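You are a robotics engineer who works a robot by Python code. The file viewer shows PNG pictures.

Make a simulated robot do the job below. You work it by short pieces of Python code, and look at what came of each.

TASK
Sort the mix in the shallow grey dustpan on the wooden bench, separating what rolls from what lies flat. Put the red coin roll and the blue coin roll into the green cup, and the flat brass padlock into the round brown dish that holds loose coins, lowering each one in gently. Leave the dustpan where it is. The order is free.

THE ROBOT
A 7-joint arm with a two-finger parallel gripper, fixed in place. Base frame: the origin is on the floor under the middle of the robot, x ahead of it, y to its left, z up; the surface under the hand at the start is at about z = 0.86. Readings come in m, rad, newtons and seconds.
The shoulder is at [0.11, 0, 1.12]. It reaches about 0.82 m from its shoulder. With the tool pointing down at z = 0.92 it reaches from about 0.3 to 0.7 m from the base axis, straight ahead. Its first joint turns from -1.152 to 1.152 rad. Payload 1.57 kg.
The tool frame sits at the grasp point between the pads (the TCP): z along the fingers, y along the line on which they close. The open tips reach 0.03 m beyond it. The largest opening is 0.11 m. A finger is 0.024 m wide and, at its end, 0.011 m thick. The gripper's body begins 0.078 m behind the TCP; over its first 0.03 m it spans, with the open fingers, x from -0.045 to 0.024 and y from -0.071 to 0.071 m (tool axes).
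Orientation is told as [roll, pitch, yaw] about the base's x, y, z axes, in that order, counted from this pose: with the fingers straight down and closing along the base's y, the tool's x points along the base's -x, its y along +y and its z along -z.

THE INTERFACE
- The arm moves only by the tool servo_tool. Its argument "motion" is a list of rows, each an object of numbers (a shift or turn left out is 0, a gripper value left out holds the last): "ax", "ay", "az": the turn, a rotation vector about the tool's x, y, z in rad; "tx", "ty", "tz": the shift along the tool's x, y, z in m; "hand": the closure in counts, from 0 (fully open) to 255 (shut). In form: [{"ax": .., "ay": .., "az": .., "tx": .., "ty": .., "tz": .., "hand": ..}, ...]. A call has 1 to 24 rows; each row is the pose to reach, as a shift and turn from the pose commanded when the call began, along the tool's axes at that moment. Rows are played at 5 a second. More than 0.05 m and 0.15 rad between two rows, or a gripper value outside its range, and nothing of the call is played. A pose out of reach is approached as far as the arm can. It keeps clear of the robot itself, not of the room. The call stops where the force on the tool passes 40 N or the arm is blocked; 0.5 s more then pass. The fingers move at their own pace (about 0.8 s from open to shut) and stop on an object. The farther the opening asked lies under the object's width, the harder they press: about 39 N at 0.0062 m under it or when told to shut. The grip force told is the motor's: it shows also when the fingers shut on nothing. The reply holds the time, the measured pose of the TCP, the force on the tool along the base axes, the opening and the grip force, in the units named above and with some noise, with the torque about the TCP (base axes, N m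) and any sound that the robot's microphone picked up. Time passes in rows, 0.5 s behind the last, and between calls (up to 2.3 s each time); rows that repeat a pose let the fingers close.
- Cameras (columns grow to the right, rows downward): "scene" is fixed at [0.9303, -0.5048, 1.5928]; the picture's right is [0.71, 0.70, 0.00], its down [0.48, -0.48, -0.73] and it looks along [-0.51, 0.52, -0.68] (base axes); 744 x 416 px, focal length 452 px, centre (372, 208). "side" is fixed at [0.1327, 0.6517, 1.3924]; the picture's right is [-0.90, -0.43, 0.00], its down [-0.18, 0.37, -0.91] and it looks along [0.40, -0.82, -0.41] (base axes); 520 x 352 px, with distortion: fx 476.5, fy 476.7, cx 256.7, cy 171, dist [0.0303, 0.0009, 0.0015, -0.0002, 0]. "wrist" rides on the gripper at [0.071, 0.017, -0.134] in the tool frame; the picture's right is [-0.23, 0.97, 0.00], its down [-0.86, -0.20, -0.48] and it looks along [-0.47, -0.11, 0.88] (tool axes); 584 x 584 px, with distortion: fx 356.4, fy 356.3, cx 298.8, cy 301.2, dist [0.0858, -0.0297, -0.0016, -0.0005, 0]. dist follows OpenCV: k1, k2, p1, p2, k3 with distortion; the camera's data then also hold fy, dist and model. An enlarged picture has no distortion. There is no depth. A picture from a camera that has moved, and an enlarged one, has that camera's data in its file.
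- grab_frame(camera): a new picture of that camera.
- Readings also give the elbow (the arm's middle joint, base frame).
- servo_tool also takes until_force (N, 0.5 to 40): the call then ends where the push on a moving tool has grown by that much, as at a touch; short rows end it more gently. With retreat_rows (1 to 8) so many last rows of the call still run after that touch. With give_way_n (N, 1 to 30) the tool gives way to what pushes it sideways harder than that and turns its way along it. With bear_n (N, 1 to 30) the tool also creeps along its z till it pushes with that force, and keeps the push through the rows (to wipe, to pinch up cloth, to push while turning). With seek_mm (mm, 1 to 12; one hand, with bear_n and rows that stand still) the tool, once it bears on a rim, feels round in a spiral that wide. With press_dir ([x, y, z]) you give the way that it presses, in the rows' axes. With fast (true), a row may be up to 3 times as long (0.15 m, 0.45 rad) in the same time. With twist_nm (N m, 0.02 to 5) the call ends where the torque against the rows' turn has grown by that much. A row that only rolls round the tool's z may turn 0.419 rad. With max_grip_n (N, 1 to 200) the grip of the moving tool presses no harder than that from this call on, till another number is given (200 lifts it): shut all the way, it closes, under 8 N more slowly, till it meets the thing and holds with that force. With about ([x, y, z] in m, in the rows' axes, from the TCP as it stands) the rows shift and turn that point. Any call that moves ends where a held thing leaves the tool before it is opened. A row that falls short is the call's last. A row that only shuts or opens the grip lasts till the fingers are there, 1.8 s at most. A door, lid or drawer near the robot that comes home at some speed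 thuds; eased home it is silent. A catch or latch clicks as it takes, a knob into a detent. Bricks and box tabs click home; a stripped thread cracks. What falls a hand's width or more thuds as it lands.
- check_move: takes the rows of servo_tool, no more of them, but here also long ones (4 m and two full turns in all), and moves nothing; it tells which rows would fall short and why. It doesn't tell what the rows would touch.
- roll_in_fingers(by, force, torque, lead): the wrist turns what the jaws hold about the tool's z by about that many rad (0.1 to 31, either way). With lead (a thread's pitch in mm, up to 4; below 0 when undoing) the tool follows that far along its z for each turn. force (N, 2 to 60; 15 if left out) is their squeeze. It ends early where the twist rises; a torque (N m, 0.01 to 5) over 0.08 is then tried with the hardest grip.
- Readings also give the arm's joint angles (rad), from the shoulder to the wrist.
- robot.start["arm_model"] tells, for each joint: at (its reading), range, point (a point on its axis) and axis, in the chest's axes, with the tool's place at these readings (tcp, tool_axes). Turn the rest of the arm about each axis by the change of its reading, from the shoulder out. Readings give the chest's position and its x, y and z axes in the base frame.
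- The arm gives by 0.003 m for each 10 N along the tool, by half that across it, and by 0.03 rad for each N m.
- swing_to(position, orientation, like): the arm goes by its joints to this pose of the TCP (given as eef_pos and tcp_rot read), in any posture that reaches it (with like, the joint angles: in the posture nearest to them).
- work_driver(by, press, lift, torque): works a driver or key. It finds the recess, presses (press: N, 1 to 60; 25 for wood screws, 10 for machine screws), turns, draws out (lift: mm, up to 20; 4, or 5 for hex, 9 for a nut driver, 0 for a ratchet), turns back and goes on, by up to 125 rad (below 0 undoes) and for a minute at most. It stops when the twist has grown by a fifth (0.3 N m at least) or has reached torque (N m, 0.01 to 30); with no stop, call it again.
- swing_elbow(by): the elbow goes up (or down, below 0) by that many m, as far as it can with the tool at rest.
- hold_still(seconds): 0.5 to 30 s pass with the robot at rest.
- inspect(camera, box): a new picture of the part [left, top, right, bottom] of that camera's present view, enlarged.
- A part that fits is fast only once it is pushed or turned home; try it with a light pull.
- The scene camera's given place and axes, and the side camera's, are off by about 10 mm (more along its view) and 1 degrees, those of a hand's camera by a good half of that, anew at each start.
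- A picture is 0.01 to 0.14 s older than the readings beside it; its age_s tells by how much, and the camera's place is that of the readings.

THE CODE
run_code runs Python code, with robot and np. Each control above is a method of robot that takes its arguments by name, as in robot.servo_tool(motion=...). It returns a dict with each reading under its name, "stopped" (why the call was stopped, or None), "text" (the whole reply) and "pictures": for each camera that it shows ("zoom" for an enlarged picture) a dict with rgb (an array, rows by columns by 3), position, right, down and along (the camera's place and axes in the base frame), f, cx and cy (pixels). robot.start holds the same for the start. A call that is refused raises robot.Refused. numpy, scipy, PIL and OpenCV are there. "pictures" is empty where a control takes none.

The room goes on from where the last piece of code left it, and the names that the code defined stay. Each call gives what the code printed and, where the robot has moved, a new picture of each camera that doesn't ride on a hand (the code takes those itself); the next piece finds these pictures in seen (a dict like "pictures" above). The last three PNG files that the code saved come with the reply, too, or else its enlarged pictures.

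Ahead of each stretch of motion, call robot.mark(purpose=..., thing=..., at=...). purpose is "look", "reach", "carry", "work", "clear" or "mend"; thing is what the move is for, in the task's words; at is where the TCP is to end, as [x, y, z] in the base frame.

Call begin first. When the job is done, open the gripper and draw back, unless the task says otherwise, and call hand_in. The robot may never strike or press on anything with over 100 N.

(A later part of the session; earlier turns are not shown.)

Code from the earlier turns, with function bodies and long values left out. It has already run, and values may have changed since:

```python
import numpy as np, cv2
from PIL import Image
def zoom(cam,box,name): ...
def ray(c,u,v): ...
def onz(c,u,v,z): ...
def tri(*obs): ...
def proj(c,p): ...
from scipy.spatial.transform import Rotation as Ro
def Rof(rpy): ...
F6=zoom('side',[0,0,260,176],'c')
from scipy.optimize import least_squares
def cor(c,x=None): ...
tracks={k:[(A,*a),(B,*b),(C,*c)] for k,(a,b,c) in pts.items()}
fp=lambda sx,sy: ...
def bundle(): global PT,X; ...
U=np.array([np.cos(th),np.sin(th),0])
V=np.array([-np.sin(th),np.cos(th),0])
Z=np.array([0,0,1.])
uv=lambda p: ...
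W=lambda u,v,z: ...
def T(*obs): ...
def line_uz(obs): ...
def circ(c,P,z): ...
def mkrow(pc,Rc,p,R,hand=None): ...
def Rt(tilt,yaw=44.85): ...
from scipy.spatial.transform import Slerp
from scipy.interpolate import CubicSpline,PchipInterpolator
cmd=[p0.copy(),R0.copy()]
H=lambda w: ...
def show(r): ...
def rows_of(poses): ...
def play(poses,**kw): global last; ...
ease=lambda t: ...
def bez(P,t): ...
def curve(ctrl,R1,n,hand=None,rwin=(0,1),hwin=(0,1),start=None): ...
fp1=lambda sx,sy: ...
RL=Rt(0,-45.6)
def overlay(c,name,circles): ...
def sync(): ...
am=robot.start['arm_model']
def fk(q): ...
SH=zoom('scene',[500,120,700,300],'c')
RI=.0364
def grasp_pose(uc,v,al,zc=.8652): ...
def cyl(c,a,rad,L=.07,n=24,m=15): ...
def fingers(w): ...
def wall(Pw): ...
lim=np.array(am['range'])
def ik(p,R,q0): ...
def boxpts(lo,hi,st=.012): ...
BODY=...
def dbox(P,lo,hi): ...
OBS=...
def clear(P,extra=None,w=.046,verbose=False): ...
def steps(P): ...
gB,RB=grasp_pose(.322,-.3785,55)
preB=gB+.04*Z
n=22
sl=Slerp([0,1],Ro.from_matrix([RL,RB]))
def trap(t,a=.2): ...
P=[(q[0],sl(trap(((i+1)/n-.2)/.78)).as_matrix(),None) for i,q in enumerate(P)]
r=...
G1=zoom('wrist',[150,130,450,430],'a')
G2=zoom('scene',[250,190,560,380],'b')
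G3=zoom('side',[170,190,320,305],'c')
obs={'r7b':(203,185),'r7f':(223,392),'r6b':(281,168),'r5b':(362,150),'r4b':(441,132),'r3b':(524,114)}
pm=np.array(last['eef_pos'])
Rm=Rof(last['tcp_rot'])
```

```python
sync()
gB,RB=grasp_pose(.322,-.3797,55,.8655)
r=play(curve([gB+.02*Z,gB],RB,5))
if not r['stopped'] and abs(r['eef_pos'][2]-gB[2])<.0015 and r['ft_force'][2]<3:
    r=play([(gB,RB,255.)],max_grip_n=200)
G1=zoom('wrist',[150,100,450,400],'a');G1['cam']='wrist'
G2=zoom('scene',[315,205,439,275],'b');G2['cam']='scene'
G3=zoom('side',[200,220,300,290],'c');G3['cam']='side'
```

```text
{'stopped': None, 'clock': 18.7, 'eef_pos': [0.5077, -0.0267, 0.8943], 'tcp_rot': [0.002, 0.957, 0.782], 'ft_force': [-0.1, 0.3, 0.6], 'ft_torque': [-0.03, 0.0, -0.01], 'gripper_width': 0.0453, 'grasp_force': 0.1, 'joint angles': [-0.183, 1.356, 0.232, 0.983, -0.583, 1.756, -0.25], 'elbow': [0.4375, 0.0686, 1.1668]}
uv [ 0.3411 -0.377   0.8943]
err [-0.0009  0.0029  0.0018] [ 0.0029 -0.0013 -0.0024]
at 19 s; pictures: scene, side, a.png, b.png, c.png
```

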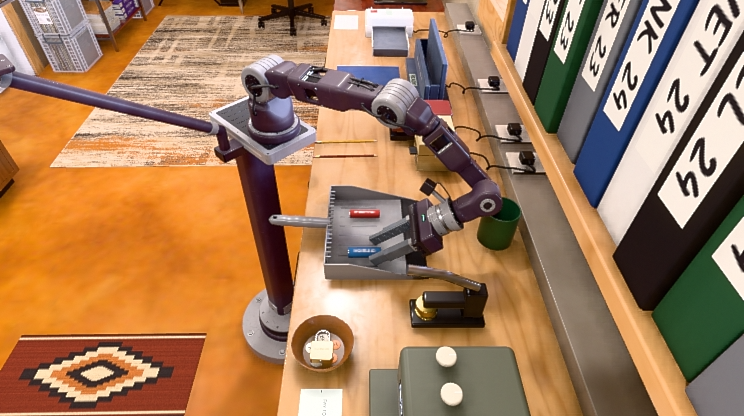

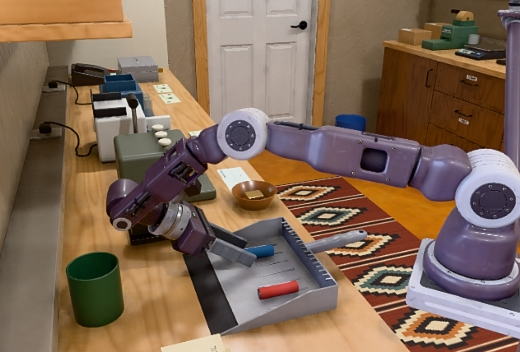

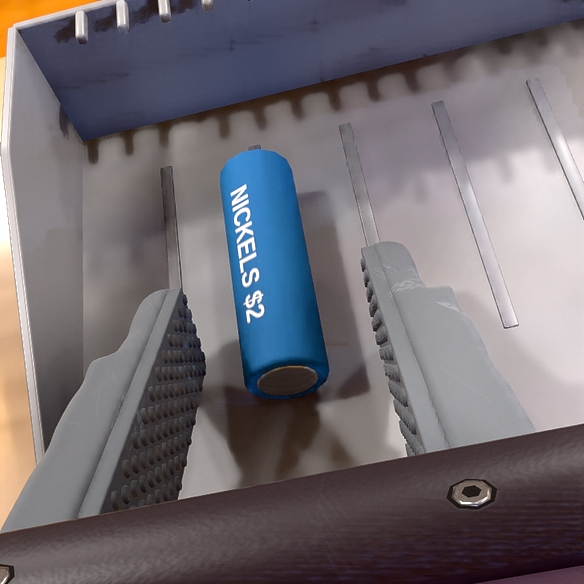

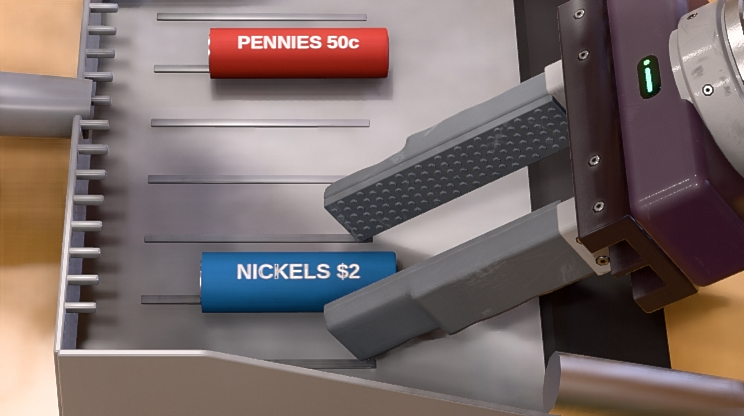

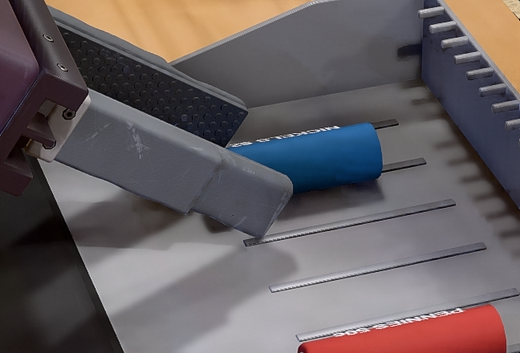

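```python
sync()
gB,RB=grasp_pose(.3215,-.3797,55,.8655)
r=play([(gB,RB,H(.036)),(gB,RB,255.),(gB,RB,255.)],max_grip_n=200)
G1=zoom('wrist',[150,100,450,400],'a');G1['cam']='wrist'
G2=zoom('scene',[315,205,439,275],'b');G2['cam']='scene'
G3=zoom('side',[200,220,300,290],'c');G3['cam']='side'
```

```text
{'stopped': None, 'clock': 19.8, 'eef_pos': [0.5094, -0.0317, 0.8919], 'tcp_rot': [0.004, 0.957, 0.783], 'ft_force': [-0.2, -0.7, 0.4], 'ft_torque': [0.01, 0.0, -0.01], 'gripper_width': 0.0195, 'grasp_force': 39.2, 'joint angles': [-0.178, 1.363, 0.23, 0.976, -0.59, 1.754, -0.258], 'elbow': [0.4382, 0.0627, 1.163]}
uv [ 0.3388 -0.3817  0.8919]
  > mean force: [-0.53, -0.54, 0.03]
err [ 0.0011 -0.0017 -0.0006] [ 0.0037 -0.0005 -0.0031]
at 20 s; pictures: scene, side, a.png, b.png, c.png
```

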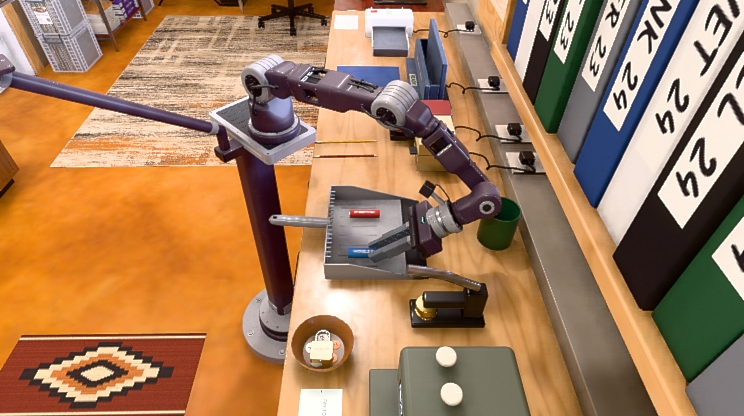

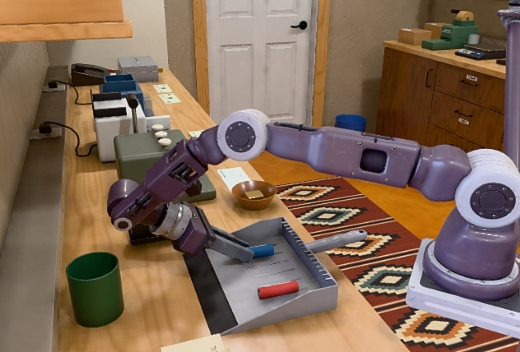

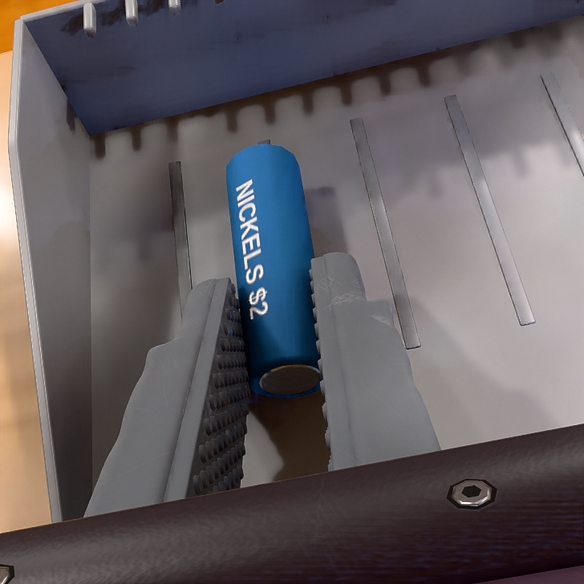

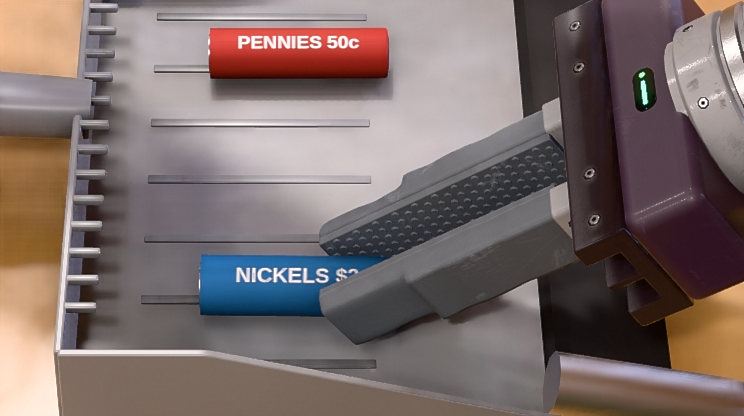

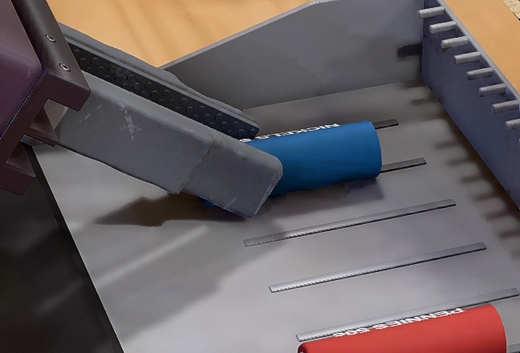

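```python
pm=np.array(last['eef_pos']);Rm=Rof(last['tcp_rot'])
c_t=Rm.T@(W(.301,-.3815,.8737)-pm);c_t[1]=0;a_t=RB.T@U;foot_t=c_t-.035*a_t;rad=.0106
print(c_t,a_t,foot_t)
REF=G1
cmd[0]=(pm+cmd[0])/2
CUP=W(.5968,-.319,.9495)
def carry(f1,t0,t1,n,up=.1,over=.04,back=.06,rw=(.12,.9)):
    f0=cmd[0]+cmd[1]@foot_t;out=[]
    for i in range(1,n+1):
        t=i/n;R=Rt(t0+(t1-t0)*trap((t-rw[0])/(rw[1]-rw[0]),.25))
        f=bez([f0,f0+up*Z,f0+up*Z+.5*(f1-f0)*[1,1,0],f1+over*Z-back*U,f1],ease(t))
        out.append((f-R@foot_t,R,None))
    return out
f1=CUP-.003*U+.013*Z
P=carry(f1,55,-22,19,up=.09,over=.03,back=.025)
steps(P);clear(P,extra=cyl(c_t,a_t,rad),w=.02,verbose=True)
print(np.array([uv(p+R@foot_t) for p,R,_ in P]))
print(robot.check_move(motion=rows_of(P))['text'])
```

```text
[0.00688553 0.         0.04137168] [-5.73576436e-01  1.25992915e-17 -8.19152044e-01] [ 2.69607057e-02 -4.40975204e-19  7.00420047e-02]
max step 0.0331 0.12090899901355255
0 [ 0.3391 -0.3807  0.8951] [-0.19  1.36  0.2   0.97 -0.57  1.76 -0.27] 0.0
1 [ 0.3399 -0.3805  0.9028] [-0.2   1.35  0.18  0.97 -0.56  1.76 -0.29] 0.0
2 [ 0.343  -0.3799  0.9146] [-0.21  1.32  0.16  0.97 -0.54  1.77 -0.3 ] 0.0
3 [ 0.3498 -0.3785  0.9305] [-0.22  1.27  0.15  0.99 -0.51  1.76 -0.32] 0.0
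4 [ 0.3614 -0.3759  0.9489] [-0.22  1.2   0.15  1.   -0.47  1.74 -0.33] 0.0
5 [ 0.3783 -0.372   0.9686] [-0.23  1.13  0.15  1.02 -0.43  1.7  -0.34] 0.0
6 [ 0.4003 -0.3668  0.9874] [-0.24  1.06  0.16  1.01 -0.38  1.66 -0.35] 0.0
7 [ 0.4267 -0.3605  1.0039] [-0.25  1.01  0.16  0.97 -0.33  1.63 -0.36] 0.0
8 [ 0.4559 -0.3535  1.0179] [-0.26  0.98  0.17  0.92 -0.28  1.6  -0.36] 0.0
9 [ 0.4856 -0.3462  1.0293] [-0.28  0.96  0.17  0.87 -0.24  1.55 -0.35] 0.0
10 [ 0.5134 -0.3392  1.0382] [-0.29  0.94  0.17  0.86 -0.19  1.47 -0.35] 0.0
11 [ 0.5374 -0.3329  1.0444] [-0.3   0.9   0.16  0.9  -0.13  1.36 -0.35] 0.0
12 [ 0.556  -0.3277  1.0479] [-0.3   0.85  0.15  0.98 -0.08  1.21 -0.37] 0.0
13 [ 0.569  -0.3238  1.0487] [-0.29  0.8   0.14  1.09 -0.01  1.04 -0.4 ] 0.0
14 [ 0.5782 -0.3212  1.0471] [-0.29  0.77  0.14  1.17  0.04  0.91 -0.43] 0.0
15 [ 0.5844 -0.3198  1.0441] [-0.29  0.76  0.13  1.22  0.07  0.83 -0.46] 0.0
16 [ 0.5888 -0.3192  1.0409] [-0.29  0.77  0.12  1.23  0.09  0.8  -0.47] 0.0
17 [ 0.5917 -0.319   1.0385] [-0.3   0.78  0.11  1.21  0.1   0.8  -0.47] 0.0
18 [ 0.5926 -0.319   1.0375] [-0.3   0.78  0.1   1.21  0.11  0.8  -0.48] 0.0
{'shelf': (-0.028, 12), 'emb': (0.067, 0), 'mach': (0.177, 0), 'cream': (0.197, 0), 'cup': (0.01, 18), 'back': (0.034, 0), 'side': (0.028, 0), 'side2': (0.141, 0), 'bench': (0.003, 0)}
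[[ 0.2662 -0.3807  0.877 ]
 [ 0.2671 -0.3805  0.8848]
 [ 0.2703 -0.3799  0.8959]
 [ 0.2779 -0.3785  0.9089]
 [ 0.2913 -0.3759  0.9222]
 [ 0.3113 -0.372   0.9346]
 [ 0.3379 -0.3668  0.9457]
 [ 0.3699 -0.3605  0.9549]
 [ 0.4054 -0.3535  0.9624]
 [ 0.4421 -0.3462  0.9681]
 [ 0.4776 -0.3392  0.9722]
 [ 0.5098 -0.3329  0.9745]
 [ 0.5371 -0.3277  0.9752]
 [ 0.5585 -0.3238  0.9743]
 [ 0.574  -0.3212  0.9721]
 [ 0.5842 -0.3198  0.9691]
 [ 0.5901 -0.3192  0.9659]
 [ 0.593  -0.319   0.9634]
 [ 0.5938 -0.319   0.9625]]
every row is in reach
at 20 s; pictures: scene, side
```

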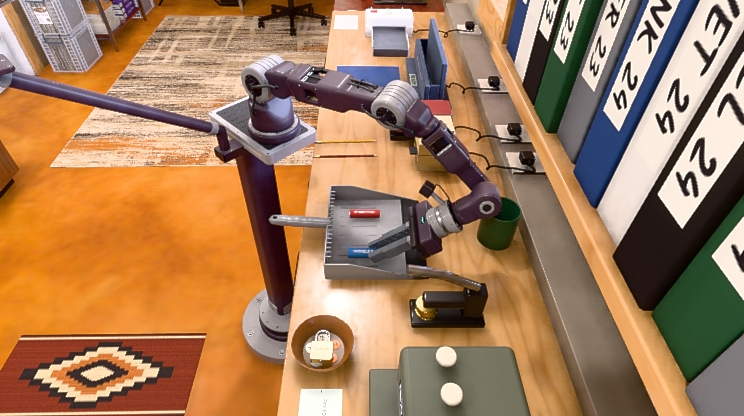

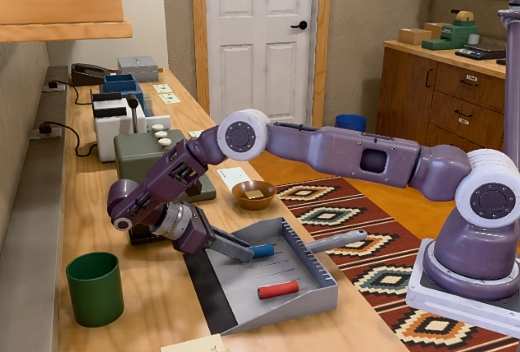

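```python
def spline(ts,ps,n):
    cs=CubicSpline(ts,np.array(ps),bc_type='clamped');return [cs(i/n) for i in range(1,n+1)]
def carry(f1,t0,t1,n):
    f0=cmd[0]+cmd[1]@foot_t;v0=f0@V;v1=f1@V
    F=spline([0,.2,.42,.62,.79,1],[f0,W(f0@U+.016,v0+.05*(v1-v0),.902),W(.375,v0+.45*(v1-v0),.918),W(.48,v0+.85*(v1-v0),.947),W(.555,v1,.966),f1],n)
    out=[]
    for i,f in enumerate(F):
        R=Rt(t0+(t1-t0)*trap(((i+1)/n-.08)/.66,.22));out.append((f-R@foot_t,R,None))
    return out
f1=CUP-.003*U+.008*Z
P=carry(f1,55,-30,22)
steps(P);clear(P,extra=cyl(c_t,a_t,rad),w=.02,verbose=True)
print(np.array([np.r_[uv(p+R@foot_t),uv(p-.237*R[:,2])] for p,R,_ in P]))
print(robot.check_move(motion=rows_of(P))['text'])
print('shelf low edge',line_uz([(F6,263,74),(SH,418,415),(SH,232,0)]))
```

```text
max step 0.0192 0.13098907467994464
0 [ 0.3392 -0.3808  0.8948] [-0.19  1.36  0.2   0.96 -0.57  1.76 -0.27] 0.0
1 [ 0.3405 -0.3807  0.9012] [-0.2   1.35  0.18  0.96 -0.56  1.76 -0.29] 0.0
2 [ 0.3435 -0.3801  0.9116] [-0.2   1.31  0.17  0.99 -0.53  1.74 -0.3 ] 0.0
3 [ 0.3488 -0.3786  0.9247] [-0.2   1.23  0.16  1.06 -0.49  1.67 -0.3 ] 0.0
4 [ 0.3568 -0.3758  0.9386] [-0.2   1.13  0.15  1.15 -0.45  1.57 -0.31] 0.0
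5 [ 0.3676 -0.3716  0.9509] [-0.19  1.03  0.15  1.24 -0.4   1.46 -0.31] 0.0
6 [ 0.3808 -0.3665  0.9613] [-0.18  0.94  0.15  1.32 -0.35  1.34 -0.33] 0.0
7 [ 0.3955 -0.3607  0.9706] [-0.17  0.87  0.16  1.39 -0.3   1.23 -0.34] 0.0
8 [ 0.4109 -0.3545  0.9795] [-0.16  0.8   0.16  1.45 -0.25  1.11 -0.37] 0.0
9 [ 0.4264 -0.3482  0.9889] [-0.15  0.73  0.17  1.52 -0.19  0.99 -0.4 ] 0.0
10 [ 0.4414 -0.342   0.9987] [-0.13  0.67  0.18  1.58 -0.12  0.86 -0.44] 0.0
11 [ 0.456  -0.3363  1.0083] [-0.11  0.62  0.2   1.64 -0.04  0.73 -0.49] 0.0
12 [ 0.47   -0.3311  1.0171] [-0.07  0.58  0.23  1.71  0.04  0.6  -0.57] 0.0
13 [ 0.4845 -0.3268  1.0246] [-0.03  0.56  0.28  1.74  0.13  0.5  -0.65] 0.0
14 [ 0.501  -0.3235  1.031 ] [-0.01  0.56  0.31  1.74  0.19  0.44 -0.7 ] 0.0
15 [ 0.519  -0.321   1.0362] [-0.04  0.58  0.3   1.7   0.22  0.44 -0.7 ] 0.0
16 [ 0.5371 -0.3194  1.0396] [-0.1   0.6   0.26  1.63  0.21  0.47 -0.67] 0.0
17 [ 0.5526 -0.3186  1.0401] [-0.14  0.63  0.23  1.56  0.21  0.5  -0.65] 0.0
18 [ 0.5652 -0.3184  1.0384] [-0.18  0.66  0.2   1.51  0.21  0.52 -0.63] 0.0
19 [ 0.5744 -0.3186  1.0355] [-0.2   0.69  0.19  1.47  0.22  0.53 -0.63] 0.0
20 [ 0.5802 -0.3188  1.0328] [-0.22  0.7   0.17  1.44  0.22  0.54 -0.63] 0.0
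21 [ 0.5821 -0.319   1.0316] [-0.23  0.71  0.16  1.43  0.24  0.54 -0.63] 0.0
{'shelf': (0.016, 21), 'emb': (0.067, 0), 'mach': (0.177, 0), 'cream': (0.197, 0), 'cup': (0.007, 21), 'back': (0.034, 0), 'side': (0.028, 0), 'side2': (0.141, 0), 'bench': (0.003, 0)}
[[ 0.2663 -0.3808  0.8767  0.5333 -0.3808  1.0307]
 [ 0.2677 -0.3807  0.883   0.5345 -0.3807  1.0374]
 [ 0.2712 -0.3801  0.8912  0.5332 -0.3801  1.0536]
 [ 0.2782 -0.3786  0.8992  0.5279 -0.3786  1.0799]
 [ 0.2895 -0.3758  0.9053  0.5175 -0.3758  1.1128]
 [ 0.3052 -0.3716  0.9092  0.5041 -0.3716  1.1447]
 [ 0.3244 -0.3665  0.9118  0.4908 -0.3665  1.1712]
 [ 0.346  -0.3607  0.9141  0.4771 -0.3607  1.1931]
 [ 0.3693 -0.3545  0.9171  0.4628 -0.3545  1.2108]
 [ 0.3932 -0.3482  0.9216  0.4476 -0.3482  1.225 ]
 [ 0.4174 -0.342   0.9276  0.4317 -0.342   1.2355]
 [ 0.4415 -0.3363  0.9346  0.4154 -0.3363  1.2418]
 [ 0.4652 -0.3311  0.9422  0.3992 -0.3311  1.2433]
 [ 0.4882 -0.3268  0.9497  0.3885 -0.3268  1.2413]
 [ 0.5102 -0.3235  0.9565  0.3894 -0.3235  1.2401]
 [ 0.5305 -0.321   0.9621  0.4008 -0.321   1.2416]
 [ 0.5487 -0.3194  0.9654  0.4186 -0.3194  1.2448]
 [ 0.5643 -0.3186  0.966   0.4341 -0.3186  1.2454]
 [ 0.5768 -0.3184  0.9642  0.4467 -0.3184  1.2436]
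 [ 0.5861 -0.3186  0.9613  0.4559 -0.3186  1.2407]
 [ 0.5918 -0.3188  0.9587  0.4617 -0.3188  1.2381]
 [ 0.5938 -0.319   0.9575  0.4636 -0.319   1.2369]]
every row is in reach
shelf low edge [0.49967269 1.30134665]
at 20 s; pictures: scene, side
```

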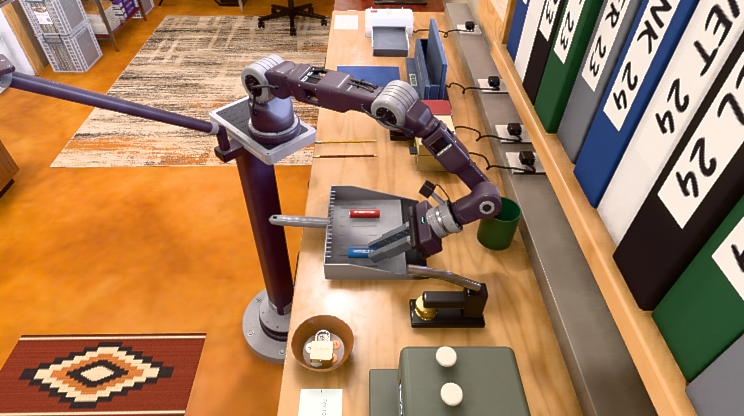

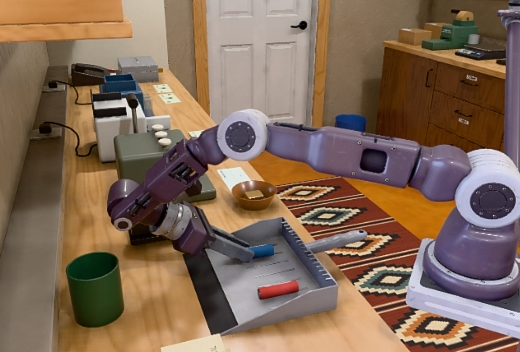

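```python
OBS['shelf']=([.498,-1.5,1.30],[1,1,2])
f1=CUP-.006*U+.006*Z
P=carry(f1,55,-35,23)
steps(P);clear(P,extra=cyl(c_t,a_t,rad),w=.02)
def insert(fa,fb,ta,tb,n,win=(0,.75)):
    out=[]
    for i in range(1,n+1):
        s=trap(i/n,.25);g=ease(np.clip((s-win[0])/(win[1]-win[0]),0,1));R=Rt(ta+(tb-ta)*g)
        f=fa+(fb-fa)*g;f[2]=fa[2]+(fb[2]-fa[2])*s;out.append((f-R@foot_t,R,None))
    return out
f2=CUP-.003*U;f2[2]=.88
Q=insert(f1,f2,-35,-15,12,(0.05,.95))
for q in Q:
    print(uv(q[0]),round(wall(cyl(c_t,a_t,rad)@q[1].T+q[0]),4),round(wall(fingers(.02)@q[1].T+q[0]),4),end=' ');clear([q],w=.02)
print(robot.check_move(motion=rows_of(P))['text'])
```

```text
max step 0.0182 0.1326641267858265
{'shelf': (0.031, 21), 'emb': (0.067, 0), 'mach': (0.177, 0), 'cream': (0.193, 22), 'cup': (0.005, 22), 'back': (0.034, 0), 'side': (0.028, 0), 'side2': (0.141, 0), 'bench': (0.003, 0)}
[ 0.5727 -0.319   1.0269] 0.05 0.05 {'shelf': (0.049, 0), 'emb': (0.143, 0), 'mach': (0.254, 0), 'cream': (0.193, 0), 'cup': (0.045, 0), 'back': (0.243, 0), 'side': (0.216, 0), 'side2': (0.202, 0), 'bench': (0.132, 0)}
[ 0.5728 -0.319   1.0228] 0.0198 0.05 {'shelf': (0.052, 0), 'emb': (0.141, 0), 'mach': (0.253, 0), 'cream': (0.191, 0), 'cup': (0.041, 0), 'back': (0.24, 0), 'side': (0.213, 0), 'side2': (0.199, 0), 'bench': (0.128, 0)}
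[ 0.574 -0.319  1.016] 0.02 0.05 {'shelf': (0.053, 0), 'emb': (0.139, 0), 'mach': (0.251, 0), 'cream': (0.188, 0), 'cup': (0.034, 0), 'back': (0.239, 0), 'side': (0.211, 0), 'side2': (0.196, 0), 'bench': (0.121, 0)}
[ 0.5773 -0.319   1.0083] 0.0203 0.05 {'shelf': (0.049, 0), 'emb': (0.137, 0), 'mach': (0.249, 0), 'cream': (0.186, 0), 'cup': (0.026, 0), 'back': (0.242, 0), 'side': (0.212, 0), 'side2': (0.197, 0), 'bench': (0.113, 0)}
[ 0.5819 -0.319   1.0005] 0.0208 0.05 {'shelf': (0.043, 0), 'emb': (0.136, 0), 'mach': (0.248, 0), 'cream': (0.184, 0), 'cup': (0.018, 0), 'back': (0.249, 0), 'side': (0.216, 0), 'side2': (0.201, 0), 'bench': (0.105, 0)}
[ 0.5871 -0.319   0.9926] 0.0215 0.05 {'shelf': (0.035, 0), 'emb': (0.134, 0), 'mach': (0.247, 0), 'cream': (0.182, 0), 'cup': (0.01, 0), 'back': (0.257, 0), 'side': (0.221, 0), 'side2': (0.207, 0), 'bench': (0.097, 0)}
[ 0.5924 -0.319   0.9844] 0.0207 0.05 {'shelf': (0.031, 0), 'emb': (0.133, 0), 'mach': (0.246, 0), 'cream': (0.18, 0), 'cup': (0.002, 0), 'back': (0.265, 0), 'side': (0.227, 0), 'side2': (0.213, 0), 'bench': (0.089, 0)}
[ 0.5971 -0.319   0.9759] 0.0153 0.015 {'shelf': (0.029, 0), 'emb': (0.133, 0), 'mach': (0.245, 0), 'cream': (0.178, 0), 'cup': (0.0, 0), 'back': (0.272, 0), 'side': (0.231, 0), 'side2': (0.218, 0), 'bench': (0.081, 0)}
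[ 0.6004 -0.319   0.9673] 0.01 0.005 {'shelf': (0.03, 0), 'emb': (0.133, 0), 'mach': (0.243, 0), 'cream': (0.176, 0), 'cup': (0.0, 0), 'back': (0.276, 0), 'side': (0.233, 0), 'side2': (0.22, 0), 'bench': (0.072, 0)}
[ 0.6017 -0.319   0.9602] 0.0056 0.0043 {'shelf': (0.034, 0), 'emb': (0.132, 0), 'mach': (0.242, 0), 'cream': (0.174, 0), 'cup': (0.0, 0), 'back': (0.276, 0), 'side': (0.231, 0), 'side2': (0.218, 0), 'bench': (0.065, 0)}
[ 0.6017 -0.319   0.956 ] 0.0055 0.0043 {'shelf': (0.037, 0), 'emb': (0.132, 0), 'mach': (0.241, 0), 'cream': (0.173, 0), 'cup': (0.0, 0), 'back': (0.275, 0), 'side': (0.229, 0), 'side2': (0.215, 0), 'bench': (0.061, 0)}
[ 0.6017 -0.319   0.9546] 0.0055 0.0043 {'shelf': (0.038, 0), 'emb': (0.132, 0), 'mach': (0.241, 0), 'cream': (0.173, 0), 'cup': (0.0, 0), 'back': (0.274, 0), 'side': (0.228, 0), 'side2': (0.214, 0), 'bench': (0.06, 0)}
every row is in reach
at 20 s; pictures: scene, side
```

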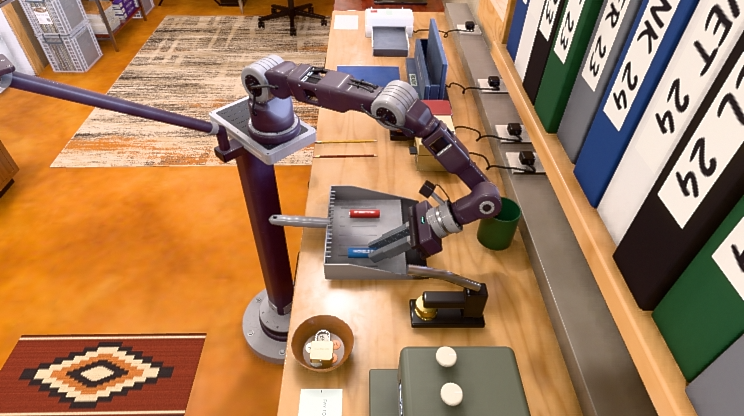

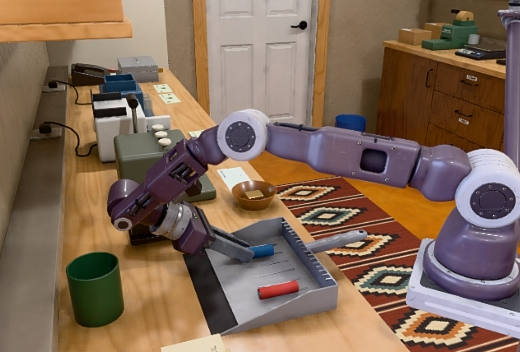

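```python
fe=CUP-.003*U;fe[2]=.868
robot.mark(purpose='carry',thing='blue coin roll',at=(fe-Rt(-15)@foot_t).round(4).tolist())
r=play(P)
def views():
    global G1,G2,G3
    G1=zoom('wrist',[110,70,470,430],'a');G1['cam']='wrist'
    G2=zoom('scene',[410,150,590,260],'b');G2['cam']='scene'
    G3=zoom('side',[10,170,200,335],'c');G3['cam']='side'
    pm=np.array(last['eef_pos']);Rm=Rof(last['tcp_rot'])
    for c,n in ((G1,'a'),(G2,'b'),(G3,'c')):
        im=c['rgb'].copy();cc=cor(c)
        for p in [CUP+RI*np.array([np.cos(a),np.sin(a),0]) for a in np.linspace(0,6.283,40)]:
            q=proj(cc,p);cv2.circle(im,(int(round(q[0])),int(round(q[1]))),1,(255,0,255),-1)
        for p in cyl(c_t,a_t,rad,n=16,m=2)@Rm.T+pm:
            q=proj(cc,p);cv2.circle(im,(int(round(q[0])),int(round(q[1]))),1,(255,255,0),-1)
        Image.fromarray(im).save(n+'.png')
views()
```

```text
{'stopped': 'stopped in row 9: the held thing left the tool; the commanded pose is now the measured one', 'clock': 21.9, 'eef_pos': [0.5363, 0.025, 0.9735], 'tcp_rot': [-0.003, 0.286, 0.778], 'ft_force': [0.0, 0.1, -0.3], 'ft_torque': [0.02, -0.01, -0.02], 'gripper_width': 0.0002, 'grasp_force': 30.2, 'joint angles': [-0.031, 0.827, 0.375, 1.48, -0.435, 1.176, -0.22], 'elbow': [0.3745, 0.0187, 1.3308]}
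uv [ 0.3978 -0.3605  0.9735]
  > stopped in row 9: the held thing left the tool; the commanded pose is now the measured one
err [-0.0947 -0.1527 -0.0548] [-0.6332  0.6352 -0.005 ]
at 22 s; pictures: scene, side, a.png, b.png, c.png
```

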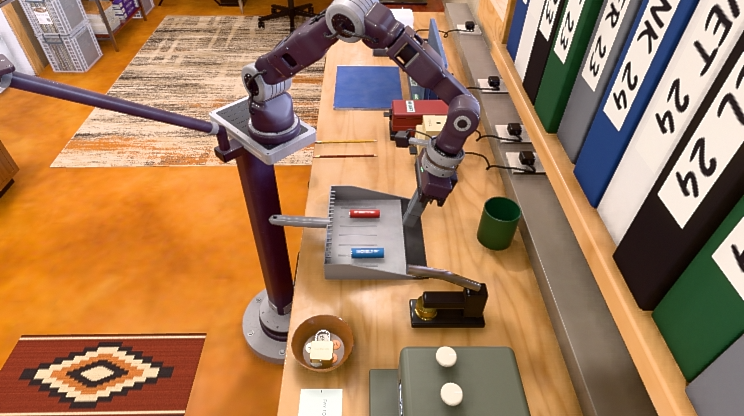

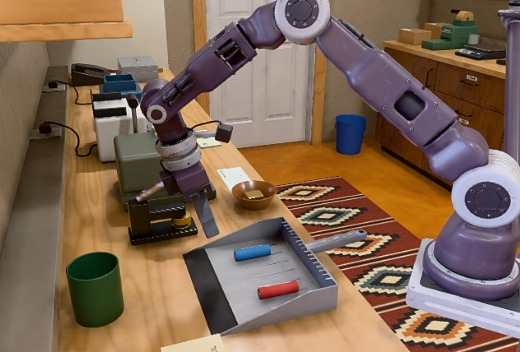

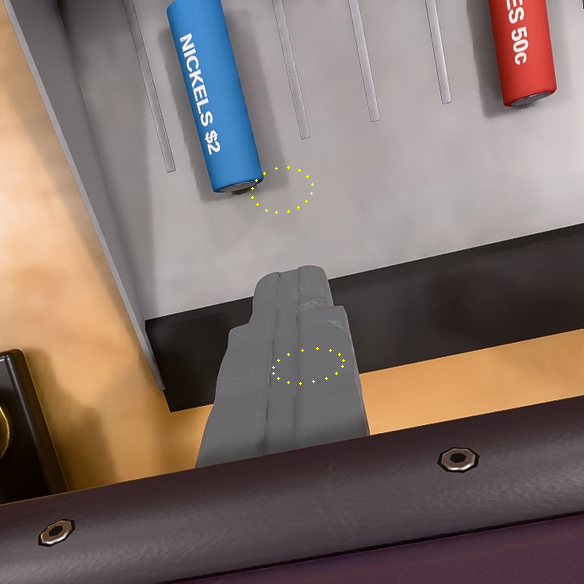

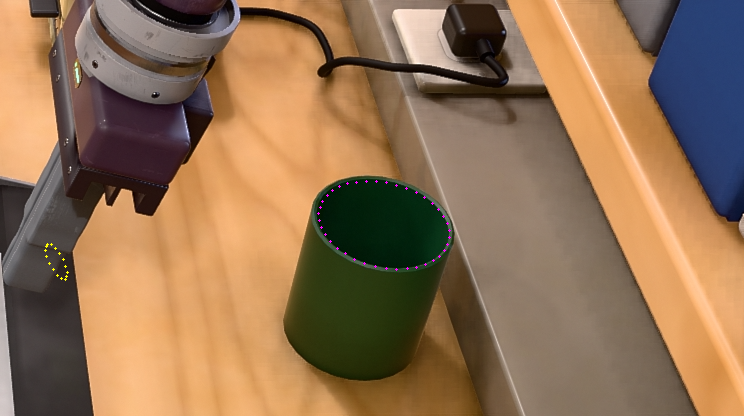

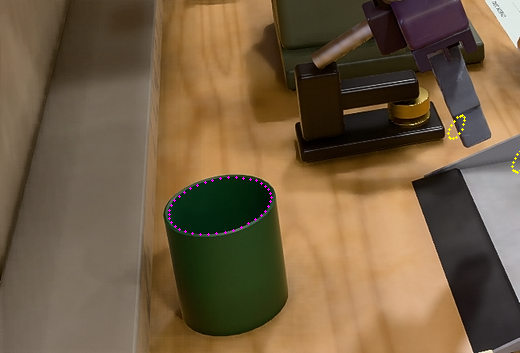

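```python
print(last['text'])
K1=zoom('wrist',[130,0,480,350],'a');K1['cam']='wrist'
K2=zoom('scene',[315,195,439,265],'b');K2['cam']='scene'
K3=zoom('side',[185,200,305,305],'c');K3['cam']='side'
```

```text
clock: 21.9
eef_pos: [0.5363, 0.025, 0.9735]
tcp_rot: [-0.003, 0.286, 0.778]
ft_force: [0.0, 0.1, -0.3]
ft_torque: [0.02, -0.01, -0.02]
gripper_width: 0.0002
grasp_force: 30.2
joint angles: [-0.031, 0.827, 0.375, 1.48, -0.435, 1.176, -0.22]
elbow: [0.3745, 0.0187, 1.3308]
joints allow a turn about the tool's z of: [4.189, -3.316]
chest position: [0.1083, 0.0011, 1.1205]
chest axes: [[1.0, 0.0, 0.0], [0.0, 1.0, 0.0], [0.0, 0.0, 1.0]]
stopped in row 9: the held thing left the tool; the commanded pose is now the measured one
at 22 s; pictures: a.png, b.png, c.png
```

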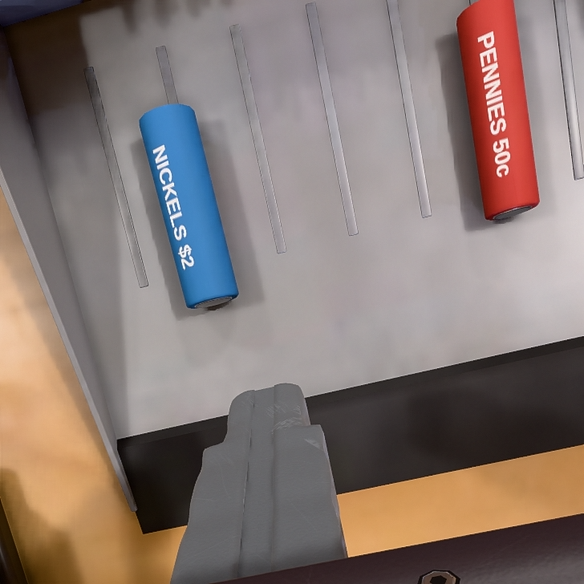

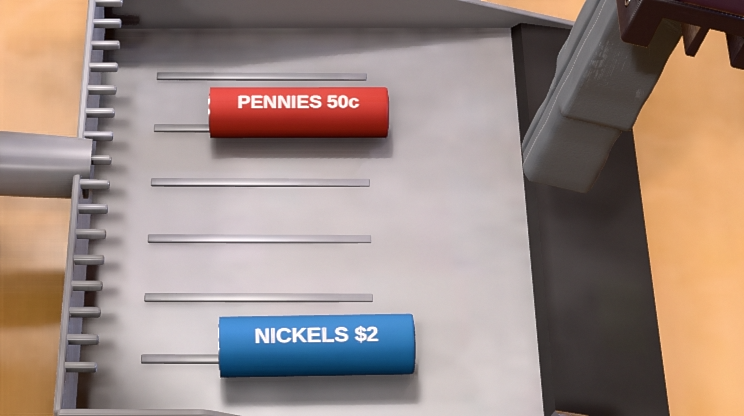

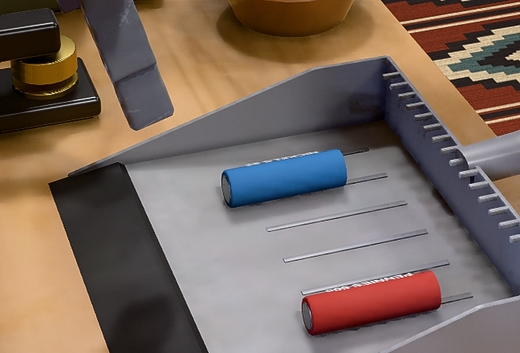

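```python
print('blue ends scene',[uv(onz(cor(K2),*q,.8735)) for q in ((219,347),(414,344))],'red',[uv(onz(cor(K2),*q,.8725)) for q in ((209,112),(388,112))])
print('wrist',uv(onz(cor(K1),213,299,.8735)),uv(onz(cor(K1),166,104,.884)),uv(onz(cor(K1),512,210,.8725)))
for k,q in {'r7b':(90,67),'r7f':(144,286),'r6b':(160,46),'r5b':(235,24),'r5f':(282,252),'r4b':(310,3),'r4f':(353,235),'r3f':(426,216)}.items():print(k,uv(onz(cor(K1),*q,PT[k][2]))-uv(PT[k]))
zoom('wrist',[235,210,335,310],'a');zoom('scene',[380,195,450,235],'b');zoom('side',[190,200,240,245],'c');
```

```text
blue ends scene [array([ 0.2723, -0.3825,  0.8735]), array([ 0.3429, -0.3802,  0.8735])] red [array([ 0.2646, -0.2592,  0.8725]), array([ 0.3354, -0.2581,  0.8725])]
wrist [ 0.3414 -0.3806  0.8735] [ 0.2726 -0.38    0.884 ] [ 0.3345 -0.2598  0.8725]
r7b [0.0004 0.0007 0.    ]
r7f [0.e+00 1.e-04 0.e+00]
r6b [ 0.0001 -0.0003  0.    ]
r5b [-0.0001 -0.0004  0.    ]
r5f [-0.0002 -0.0007  0.    ]
r4b [ 0.     -0.0009  0.    ]
r4f [ 0.    -0.001  0.   ]
r3f [-0.0003 -0.0014  0.    ]
at 22 s; pictures: a.png, b.png, c.png
```

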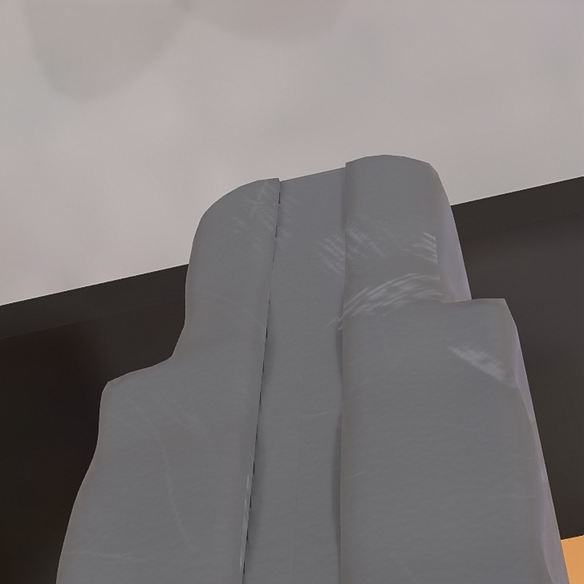

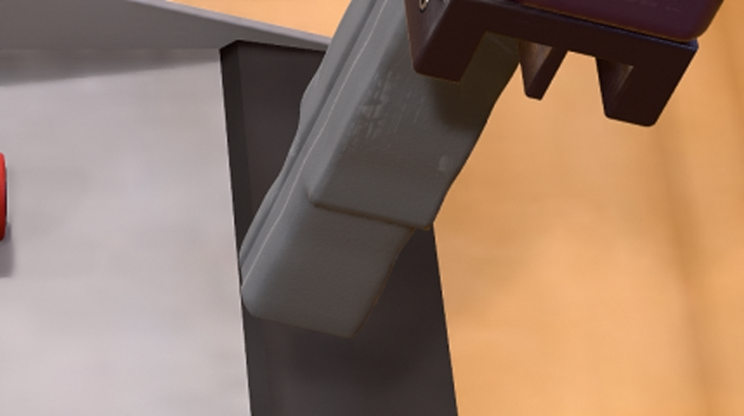

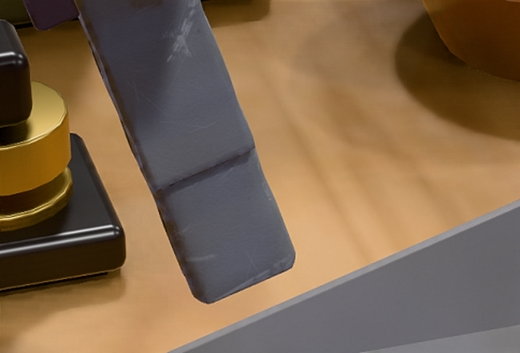

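```python
gB,RB=grasp_pose(.307,-.3805,50,.8638)
robot.mark(purpose='mend',thing='blue coin roll',at=gB.round(4).tolist())
P=curve([gB+.06*Z+.01*U,gB+.035*Z,gB],RB,12,hand=H(.045),rwin=(0,.75),hwin=(0,.3))
steps(P);clear(P)
r=play(P)
def views0():
    global G1,G2,G3
    G1=zoom('wrist',[150,100,450,400],'a');G1['cam']='wrist'
    G2=zoom('scene',[315,195,439,265],'b');G2['cam']='scene'
    G3=zoom('side',[190,215,320,305],'c');G3['cam']='side'
views0()
print('corner',uv(np.array(r['eef_pos'])+Rof(r['tcp_rot'])@[-.012,0,.03]))
```

```text
max step 0.016 0.09737718354731148
{'shelf': (0.059, 0), 'emb': (0.067, 11), 'mach': (0.177, 11), 'cream': (0.21, 11), 'cup': (0.058, 11), 'back': (0.06, 11), 'side': (0.015, 11), 'side2': (0.133, 11), 'bench': (0.001, 11)}
{'stopped': None, 'clock': 24.8, 'eef_pos': [0.4964, -0.0413, 0.8931], 'tcp_rot': [0.0, 0.872, 0.78], 'ft_force': [0.2, 0.4, 3.2], 'ft_torque': [-0.03, 0.05, -0.02], 'gripper_width': 0.0454, 'grasp_force': 0.0, 'joint angles': [-0.134, 1.244, 0.23, 1.21, -0.576, 1.571, -0.209], 'elbow': [0.4305, 0.0504, 1.2044]}
uv [ 0.3228 -0.3794  0.8931]
err [-0.0004  0.0012  0.0008] [ 0.0005 -0.0005 -0.0028]
corner [ 0.3075 -0.3793  0.8646]
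at 25 s; pictures: scene, side, a.png, b.png, c.png
```

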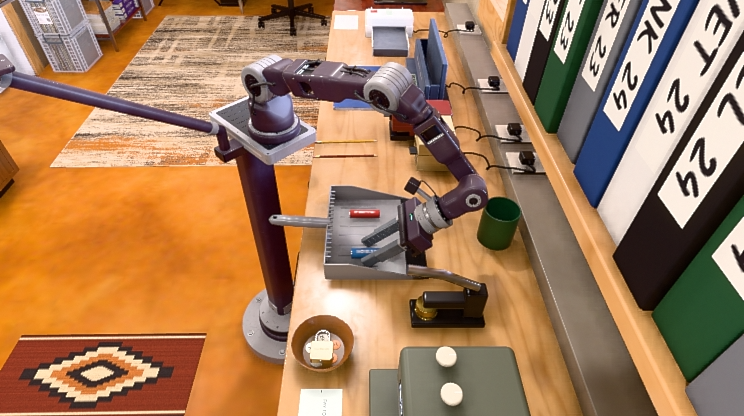

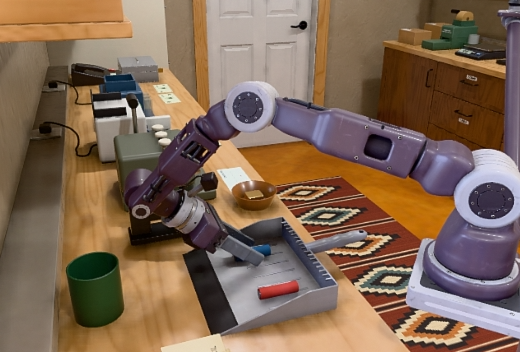

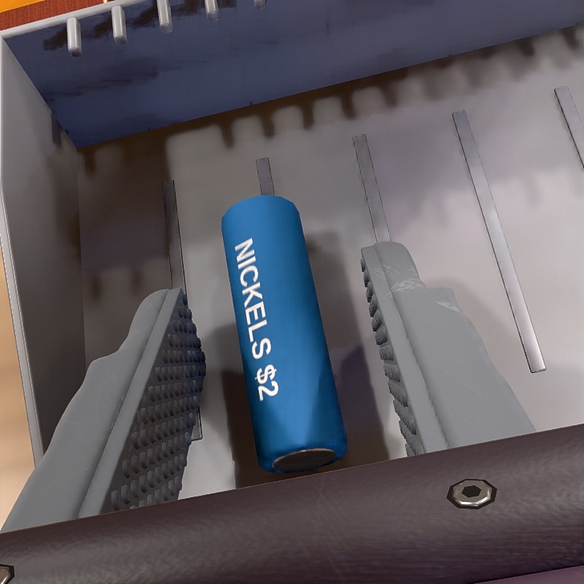

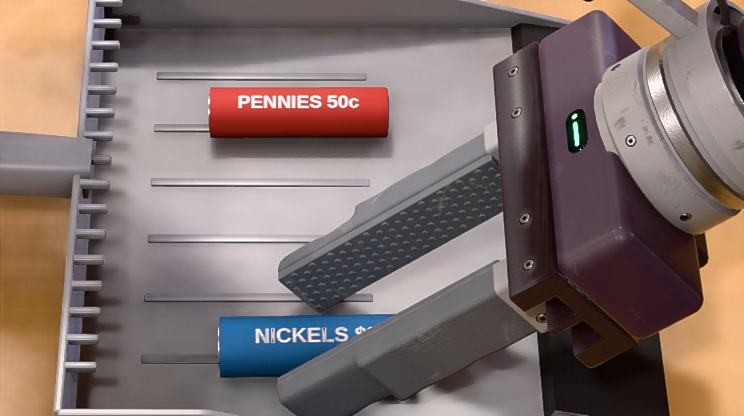

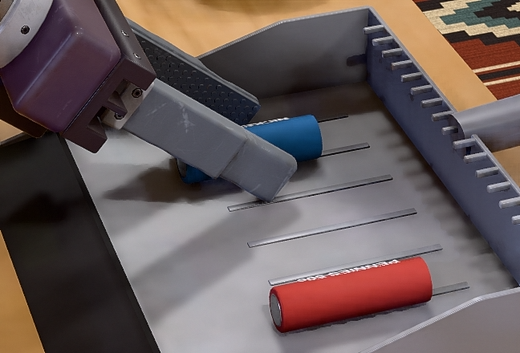

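```python
g2=gB+.0004*Z-.0005*V
r=play([(g2,RB,255.)]*3)
views0();REF=G1;pG=np.array(r['eef_pos']);RG=Rof(r['tcp_rot'])
if r['gripper_width']>.015:
    robot.mark(purpose='carry',thing='blue coin roll',at=W(.597,-.319,.922).round(4).tolist())
    r=play([(g2+h*Z,RB,None) for h in (.003,.009,.016,.02)])
    views0()
    Image.fromarray(np.hstack([REF['rgb'],G1['rgb']])).save('a.png')
```

```text
{'stopped': None, 'clock': 26.0, 'eef_pos': [0.4966, -0.0409, 0.8931], 'tcp_rot': [0.0, 0.874, 0.781], 'ft_force': [-0.3, 1.2, 4.0], 'ft_torque': [0.06, 0.0, 0.04], 'gripper_width': 0.0198, 'grasp_force': 39.5, 'joint angles': [-0.136, 1.248, 0.23, 1.203, -0.576, 1.576, -0.209], 'elbow': [0.4344, 0.0504, 1.2039]}
uv [ 0.3232 -0.3792  0.8931]
  > mean force: [-0.59, 0.75, 3.8]
err [-0.0006  0.0019  0.0004] [-0.0009  0.0009 -0.0018]
{'stopped': None, 'clock': 27.1, 'eef_pos': [0.4976, -0.0425, 0.9115], 'tcp_rot': [0.001, 0.872, 0.783], 'ft_force': [-0.2, 0.2, -2.8], 'ft_torque': [0.04, -0.02, -0.04], 'gripper_width': 0.0198, 'grasp_force': 39.2, 'joint angles': [-0.134, 1.204, 0.23, 1.223, -0.567, 1.595, -0.22], 'elbow': [0.4289, 0.05, 1.2176]}
uv [ 0.3228 -0.3811  0.9115]
err [ 0.0004  0.0003 -0.0012] [ 0.0009 -0.     -0.0005]
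at 27 s; pictures: scene, side, b.png, c.png, a.png
```

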